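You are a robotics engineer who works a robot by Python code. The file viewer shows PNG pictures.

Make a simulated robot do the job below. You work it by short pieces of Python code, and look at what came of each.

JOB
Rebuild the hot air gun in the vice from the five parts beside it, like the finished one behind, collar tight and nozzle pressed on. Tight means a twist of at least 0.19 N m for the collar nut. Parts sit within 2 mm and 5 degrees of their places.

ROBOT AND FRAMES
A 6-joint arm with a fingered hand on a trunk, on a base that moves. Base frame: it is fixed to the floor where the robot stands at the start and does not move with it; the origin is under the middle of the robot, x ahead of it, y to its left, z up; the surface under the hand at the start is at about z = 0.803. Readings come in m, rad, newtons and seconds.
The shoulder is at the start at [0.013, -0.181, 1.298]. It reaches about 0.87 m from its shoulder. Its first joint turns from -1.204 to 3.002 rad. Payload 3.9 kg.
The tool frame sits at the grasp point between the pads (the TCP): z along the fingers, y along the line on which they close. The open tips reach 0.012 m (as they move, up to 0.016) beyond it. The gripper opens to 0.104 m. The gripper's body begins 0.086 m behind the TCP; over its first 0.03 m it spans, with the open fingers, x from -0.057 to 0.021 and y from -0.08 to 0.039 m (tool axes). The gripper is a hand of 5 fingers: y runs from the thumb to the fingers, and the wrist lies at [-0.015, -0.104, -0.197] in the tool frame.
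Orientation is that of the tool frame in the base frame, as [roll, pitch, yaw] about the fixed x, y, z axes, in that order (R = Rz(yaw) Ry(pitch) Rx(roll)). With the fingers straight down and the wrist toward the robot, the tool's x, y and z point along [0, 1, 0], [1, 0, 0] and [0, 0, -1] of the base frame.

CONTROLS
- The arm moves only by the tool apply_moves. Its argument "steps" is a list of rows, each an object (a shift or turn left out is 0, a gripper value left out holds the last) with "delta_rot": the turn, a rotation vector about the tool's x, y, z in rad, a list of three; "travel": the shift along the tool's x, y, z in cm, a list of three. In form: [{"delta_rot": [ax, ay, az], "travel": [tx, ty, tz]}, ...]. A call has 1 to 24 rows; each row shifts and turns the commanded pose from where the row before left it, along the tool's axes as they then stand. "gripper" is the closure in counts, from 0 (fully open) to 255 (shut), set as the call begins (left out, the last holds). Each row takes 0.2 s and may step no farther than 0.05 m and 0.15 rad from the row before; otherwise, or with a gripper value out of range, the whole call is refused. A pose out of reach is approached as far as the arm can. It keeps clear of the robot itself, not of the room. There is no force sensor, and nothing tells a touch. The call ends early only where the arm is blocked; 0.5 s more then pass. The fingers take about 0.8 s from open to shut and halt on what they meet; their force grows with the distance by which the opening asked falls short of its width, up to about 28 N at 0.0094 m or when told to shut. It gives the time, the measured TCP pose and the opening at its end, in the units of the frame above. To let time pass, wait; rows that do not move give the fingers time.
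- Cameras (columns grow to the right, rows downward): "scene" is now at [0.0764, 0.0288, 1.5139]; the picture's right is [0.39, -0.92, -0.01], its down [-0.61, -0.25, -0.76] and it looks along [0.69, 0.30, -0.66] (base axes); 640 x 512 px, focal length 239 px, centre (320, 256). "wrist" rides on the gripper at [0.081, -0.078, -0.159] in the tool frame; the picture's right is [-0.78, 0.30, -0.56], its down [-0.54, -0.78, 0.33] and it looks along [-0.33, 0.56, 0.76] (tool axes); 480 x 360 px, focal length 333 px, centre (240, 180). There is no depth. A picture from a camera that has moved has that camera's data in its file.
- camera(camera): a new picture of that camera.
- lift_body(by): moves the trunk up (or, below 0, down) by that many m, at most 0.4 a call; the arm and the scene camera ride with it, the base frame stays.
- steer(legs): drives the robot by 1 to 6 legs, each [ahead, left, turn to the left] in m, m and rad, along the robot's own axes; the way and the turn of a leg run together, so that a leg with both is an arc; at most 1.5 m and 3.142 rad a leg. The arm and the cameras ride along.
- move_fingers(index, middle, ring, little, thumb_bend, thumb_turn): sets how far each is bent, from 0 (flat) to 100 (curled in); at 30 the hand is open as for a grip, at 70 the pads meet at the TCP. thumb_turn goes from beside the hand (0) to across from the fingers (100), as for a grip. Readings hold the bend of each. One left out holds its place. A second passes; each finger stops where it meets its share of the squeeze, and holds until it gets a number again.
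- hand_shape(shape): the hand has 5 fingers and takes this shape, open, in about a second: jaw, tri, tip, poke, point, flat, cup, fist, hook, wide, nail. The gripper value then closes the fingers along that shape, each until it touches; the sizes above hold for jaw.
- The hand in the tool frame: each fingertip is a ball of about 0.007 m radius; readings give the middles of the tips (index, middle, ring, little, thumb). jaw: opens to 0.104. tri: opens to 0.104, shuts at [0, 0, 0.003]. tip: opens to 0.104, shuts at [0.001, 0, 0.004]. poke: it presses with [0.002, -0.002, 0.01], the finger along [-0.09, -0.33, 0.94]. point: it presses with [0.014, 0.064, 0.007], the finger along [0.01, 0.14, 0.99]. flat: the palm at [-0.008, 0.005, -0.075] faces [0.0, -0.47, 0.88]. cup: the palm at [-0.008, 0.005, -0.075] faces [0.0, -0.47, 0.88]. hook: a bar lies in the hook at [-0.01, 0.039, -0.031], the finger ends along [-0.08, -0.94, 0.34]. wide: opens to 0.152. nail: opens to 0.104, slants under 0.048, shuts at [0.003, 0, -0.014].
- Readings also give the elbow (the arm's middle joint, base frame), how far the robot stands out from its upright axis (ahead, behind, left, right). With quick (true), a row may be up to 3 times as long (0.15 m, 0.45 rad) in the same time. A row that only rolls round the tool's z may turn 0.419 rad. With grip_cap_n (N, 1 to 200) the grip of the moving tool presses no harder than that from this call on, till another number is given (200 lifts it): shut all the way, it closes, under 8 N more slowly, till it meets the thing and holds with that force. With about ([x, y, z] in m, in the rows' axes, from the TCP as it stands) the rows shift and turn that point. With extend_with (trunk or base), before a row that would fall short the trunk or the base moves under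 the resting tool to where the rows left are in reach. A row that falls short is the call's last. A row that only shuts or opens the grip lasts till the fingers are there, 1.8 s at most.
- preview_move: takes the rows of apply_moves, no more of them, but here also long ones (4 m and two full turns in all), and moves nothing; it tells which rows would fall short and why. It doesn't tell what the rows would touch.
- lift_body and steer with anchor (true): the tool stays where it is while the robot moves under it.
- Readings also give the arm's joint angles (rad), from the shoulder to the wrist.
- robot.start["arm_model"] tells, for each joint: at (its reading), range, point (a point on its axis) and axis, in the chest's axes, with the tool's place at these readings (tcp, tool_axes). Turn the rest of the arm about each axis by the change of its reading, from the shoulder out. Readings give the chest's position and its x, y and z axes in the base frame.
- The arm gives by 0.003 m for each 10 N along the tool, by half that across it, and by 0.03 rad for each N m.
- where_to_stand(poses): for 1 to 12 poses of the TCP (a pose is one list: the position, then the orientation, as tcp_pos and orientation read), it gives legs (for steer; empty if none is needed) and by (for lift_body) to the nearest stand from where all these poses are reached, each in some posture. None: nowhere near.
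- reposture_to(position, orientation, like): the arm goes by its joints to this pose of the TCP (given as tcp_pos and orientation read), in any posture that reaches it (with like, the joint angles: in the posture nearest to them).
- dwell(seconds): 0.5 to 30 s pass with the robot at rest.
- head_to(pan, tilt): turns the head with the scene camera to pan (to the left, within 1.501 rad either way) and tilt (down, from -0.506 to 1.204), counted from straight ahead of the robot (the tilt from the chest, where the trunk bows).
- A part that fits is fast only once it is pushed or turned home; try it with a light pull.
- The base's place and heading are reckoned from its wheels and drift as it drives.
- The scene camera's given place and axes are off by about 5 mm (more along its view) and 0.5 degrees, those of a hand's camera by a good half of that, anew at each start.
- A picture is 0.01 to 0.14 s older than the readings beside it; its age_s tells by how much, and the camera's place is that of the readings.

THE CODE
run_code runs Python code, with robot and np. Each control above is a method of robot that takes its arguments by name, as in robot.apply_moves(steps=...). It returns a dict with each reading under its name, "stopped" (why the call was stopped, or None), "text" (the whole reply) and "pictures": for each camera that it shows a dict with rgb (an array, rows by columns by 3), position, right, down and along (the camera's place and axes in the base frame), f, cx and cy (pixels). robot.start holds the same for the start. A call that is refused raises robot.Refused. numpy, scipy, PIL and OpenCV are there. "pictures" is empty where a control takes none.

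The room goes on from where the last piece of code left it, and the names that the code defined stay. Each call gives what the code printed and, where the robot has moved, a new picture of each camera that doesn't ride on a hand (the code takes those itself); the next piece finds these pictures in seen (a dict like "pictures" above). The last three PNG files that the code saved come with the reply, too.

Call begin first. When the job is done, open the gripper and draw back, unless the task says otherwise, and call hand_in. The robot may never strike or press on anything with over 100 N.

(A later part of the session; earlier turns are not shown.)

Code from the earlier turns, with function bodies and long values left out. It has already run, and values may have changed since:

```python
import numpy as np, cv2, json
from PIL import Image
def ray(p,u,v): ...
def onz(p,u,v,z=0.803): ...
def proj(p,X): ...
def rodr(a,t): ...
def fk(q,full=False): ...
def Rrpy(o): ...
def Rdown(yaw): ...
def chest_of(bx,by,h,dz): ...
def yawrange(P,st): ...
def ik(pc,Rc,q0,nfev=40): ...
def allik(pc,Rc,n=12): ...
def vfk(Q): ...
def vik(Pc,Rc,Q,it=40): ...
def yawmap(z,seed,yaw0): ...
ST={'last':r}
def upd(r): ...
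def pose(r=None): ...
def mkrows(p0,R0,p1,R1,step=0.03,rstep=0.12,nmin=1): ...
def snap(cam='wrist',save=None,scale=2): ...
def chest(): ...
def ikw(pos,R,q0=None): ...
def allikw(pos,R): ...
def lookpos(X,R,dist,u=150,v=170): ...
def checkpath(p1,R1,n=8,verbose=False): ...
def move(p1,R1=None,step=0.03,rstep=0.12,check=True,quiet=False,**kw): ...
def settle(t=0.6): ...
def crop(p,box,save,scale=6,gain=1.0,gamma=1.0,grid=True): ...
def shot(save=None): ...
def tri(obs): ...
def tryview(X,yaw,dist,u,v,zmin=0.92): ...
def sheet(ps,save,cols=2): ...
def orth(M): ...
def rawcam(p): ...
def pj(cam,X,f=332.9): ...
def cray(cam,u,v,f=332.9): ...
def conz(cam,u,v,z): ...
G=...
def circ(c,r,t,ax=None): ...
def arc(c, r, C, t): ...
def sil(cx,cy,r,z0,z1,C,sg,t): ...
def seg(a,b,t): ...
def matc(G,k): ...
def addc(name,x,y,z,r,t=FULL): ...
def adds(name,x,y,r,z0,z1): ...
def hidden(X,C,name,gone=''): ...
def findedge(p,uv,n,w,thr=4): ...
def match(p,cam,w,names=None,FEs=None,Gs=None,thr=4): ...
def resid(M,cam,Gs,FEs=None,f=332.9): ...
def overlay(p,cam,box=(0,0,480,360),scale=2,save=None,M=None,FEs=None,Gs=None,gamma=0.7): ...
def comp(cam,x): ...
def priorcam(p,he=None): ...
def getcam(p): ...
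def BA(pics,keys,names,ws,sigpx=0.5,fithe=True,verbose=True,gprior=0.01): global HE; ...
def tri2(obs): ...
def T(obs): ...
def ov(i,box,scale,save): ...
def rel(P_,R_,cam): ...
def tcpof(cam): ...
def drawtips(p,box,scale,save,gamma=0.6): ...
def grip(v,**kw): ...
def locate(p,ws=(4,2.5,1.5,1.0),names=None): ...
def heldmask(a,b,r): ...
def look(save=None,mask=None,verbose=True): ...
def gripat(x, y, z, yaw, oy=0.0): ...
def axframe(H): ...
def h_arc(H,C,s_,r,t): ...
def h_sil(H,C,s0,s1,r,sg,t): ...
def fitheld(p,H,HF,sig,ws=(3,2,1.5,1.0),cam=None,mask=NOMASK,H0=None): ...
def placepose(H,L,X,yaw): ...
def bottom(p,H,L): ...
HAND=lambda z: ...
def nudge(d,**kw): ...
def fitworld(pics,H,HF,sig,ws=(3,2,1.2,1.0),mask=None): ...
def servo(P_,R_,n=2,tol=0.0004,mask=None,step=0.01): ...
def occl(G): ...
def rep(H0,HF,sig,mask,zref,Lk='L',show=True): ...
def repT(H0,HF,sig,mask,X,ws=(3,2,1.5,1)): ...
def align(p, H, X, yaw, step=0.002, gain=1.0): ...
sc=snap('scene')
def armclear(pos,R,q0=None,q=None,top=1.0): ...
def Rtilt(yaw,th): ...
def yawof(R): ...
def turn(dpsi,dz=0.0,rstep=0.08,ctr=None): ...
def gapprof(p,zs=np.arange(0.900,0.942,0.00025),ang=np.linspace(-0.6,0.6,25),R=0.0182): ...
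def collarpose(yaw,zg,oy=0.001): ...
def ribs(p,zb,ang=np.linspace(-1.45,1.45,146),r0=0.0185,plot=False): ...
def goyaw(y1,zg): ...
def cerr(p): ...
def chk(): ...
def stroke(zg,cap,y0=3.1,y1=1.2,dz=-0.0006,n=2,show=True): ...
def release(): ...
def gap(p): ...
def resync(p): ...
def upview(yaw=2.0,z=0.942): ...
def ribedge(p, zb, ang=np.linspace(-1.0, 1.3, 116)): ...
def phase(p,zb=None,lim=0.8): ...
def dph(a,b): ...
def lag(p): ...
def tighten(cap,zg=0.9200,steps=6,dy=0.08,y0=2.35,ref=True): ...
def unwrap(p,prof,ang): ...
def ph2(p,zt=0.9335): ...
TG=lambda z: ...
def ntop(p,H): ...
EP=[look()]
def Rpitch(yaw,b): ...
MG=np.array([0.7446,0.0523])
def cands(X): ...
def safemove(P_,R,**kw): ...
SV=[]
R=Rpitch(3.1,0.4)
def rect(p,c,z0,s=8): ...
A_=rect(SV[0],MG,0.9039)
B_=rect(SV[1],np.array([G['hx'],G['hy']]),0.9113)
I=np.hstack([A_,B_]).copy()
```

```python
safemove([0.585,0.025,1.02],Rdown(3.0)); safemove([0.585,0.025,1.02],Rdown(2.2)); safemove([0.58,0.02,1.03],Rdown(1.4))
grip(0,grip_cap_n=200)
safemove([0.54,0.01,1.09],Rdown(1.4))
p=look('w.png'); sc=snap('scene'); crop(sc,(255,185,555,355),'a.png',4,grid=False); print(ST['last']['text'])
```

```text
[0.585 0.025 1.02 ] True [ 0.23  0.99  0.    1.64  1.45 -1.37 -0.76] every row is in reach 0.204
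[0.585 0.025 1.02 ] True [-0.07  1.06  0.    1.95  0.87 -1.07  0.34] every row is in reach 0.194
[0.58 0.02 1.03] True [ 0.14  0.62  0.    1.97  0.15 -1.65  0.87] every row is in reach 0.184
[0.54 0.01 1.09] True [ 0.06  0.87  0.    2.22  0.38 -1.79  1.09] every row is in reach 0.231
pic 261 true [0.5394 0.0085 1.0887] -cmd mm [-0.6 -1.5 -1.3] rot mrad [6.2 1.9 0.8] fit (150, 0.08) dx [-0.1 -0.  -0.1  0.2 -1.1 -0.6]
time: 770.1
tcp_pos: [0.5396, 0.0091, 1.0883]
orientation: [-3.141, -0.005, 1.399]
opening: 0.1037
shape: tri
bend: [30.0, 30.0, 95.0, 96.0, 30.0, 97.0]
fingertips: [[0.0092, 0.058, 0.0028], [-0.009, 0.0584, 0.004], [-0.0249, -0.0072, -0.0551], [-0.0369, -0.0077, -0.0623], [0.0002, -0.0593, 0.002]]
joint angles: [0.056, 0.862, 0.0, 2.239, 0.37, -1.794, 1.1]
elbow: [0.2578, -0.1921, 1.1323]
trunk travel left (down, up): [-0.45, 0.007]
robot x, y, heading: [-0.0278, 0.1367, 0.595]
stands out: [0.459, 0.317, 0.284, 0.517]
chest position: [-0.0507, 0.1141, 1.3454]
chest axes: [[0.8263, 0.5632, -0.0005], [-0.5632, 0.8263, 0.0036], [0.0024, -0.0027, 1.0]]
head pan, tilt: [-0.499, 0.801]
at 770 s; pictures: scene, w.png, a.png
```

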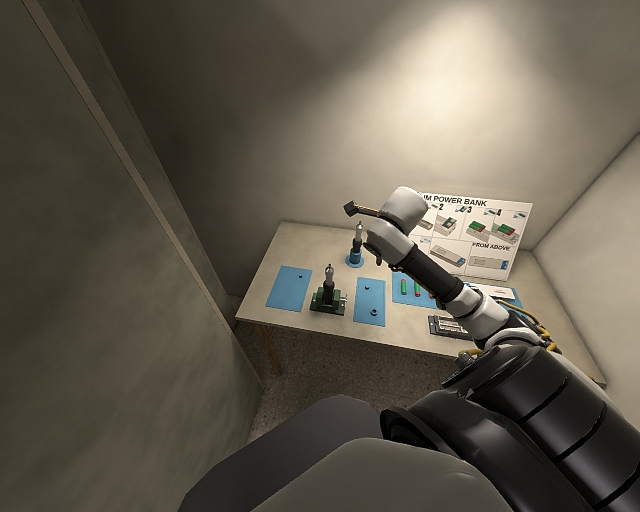

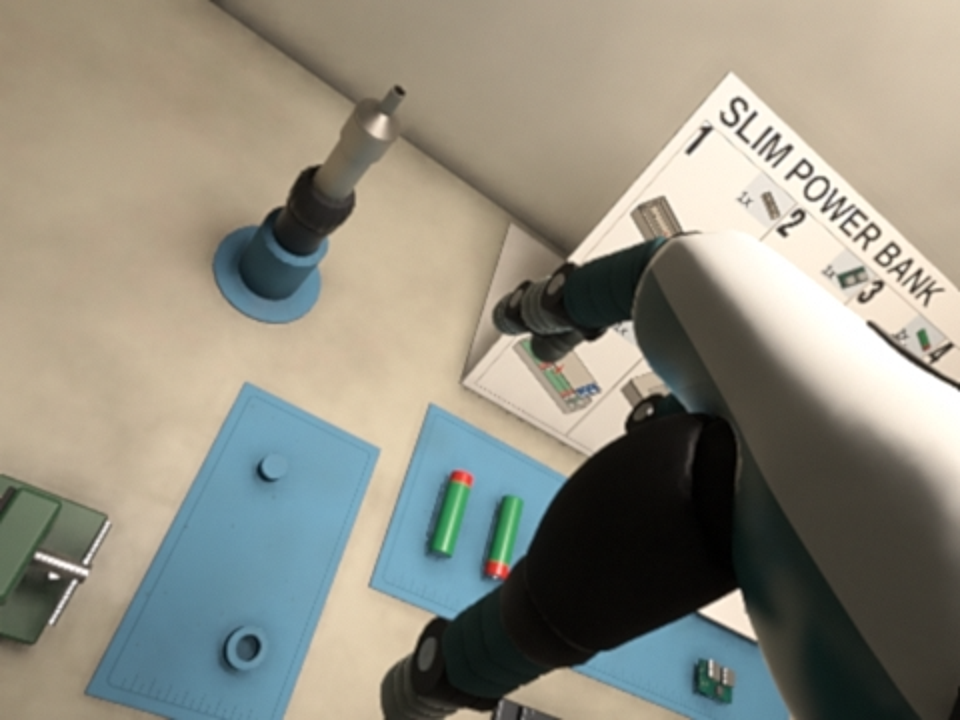

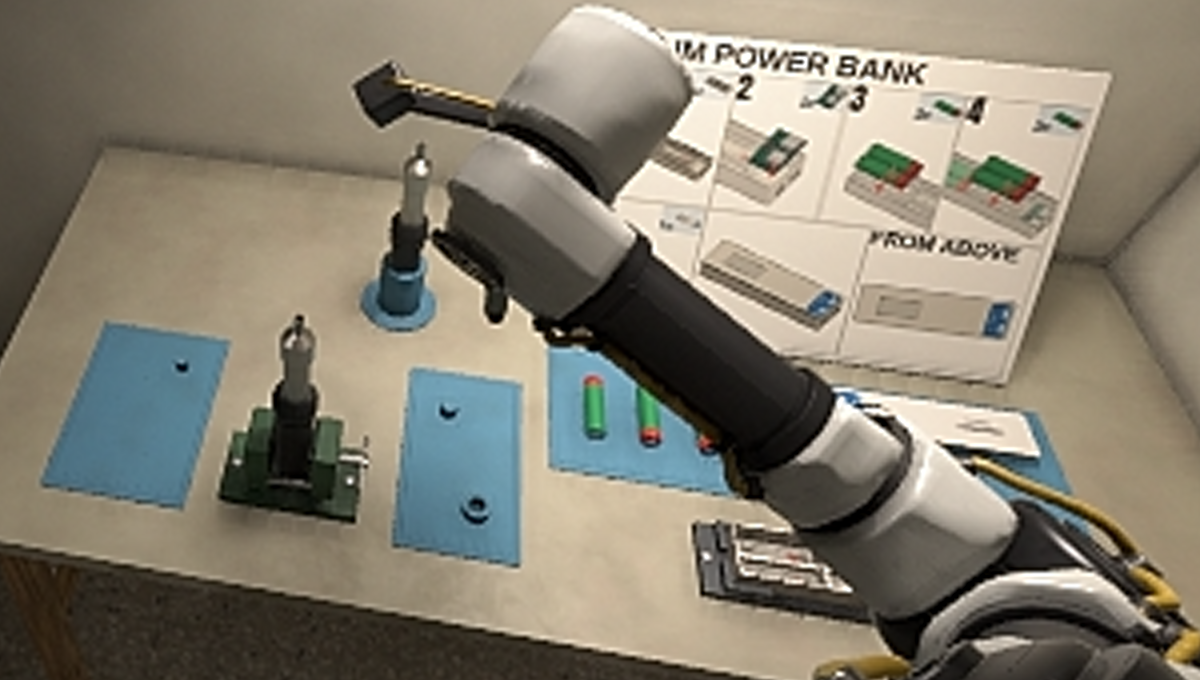

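Request:
hand_in()

```text
Handed in.
```

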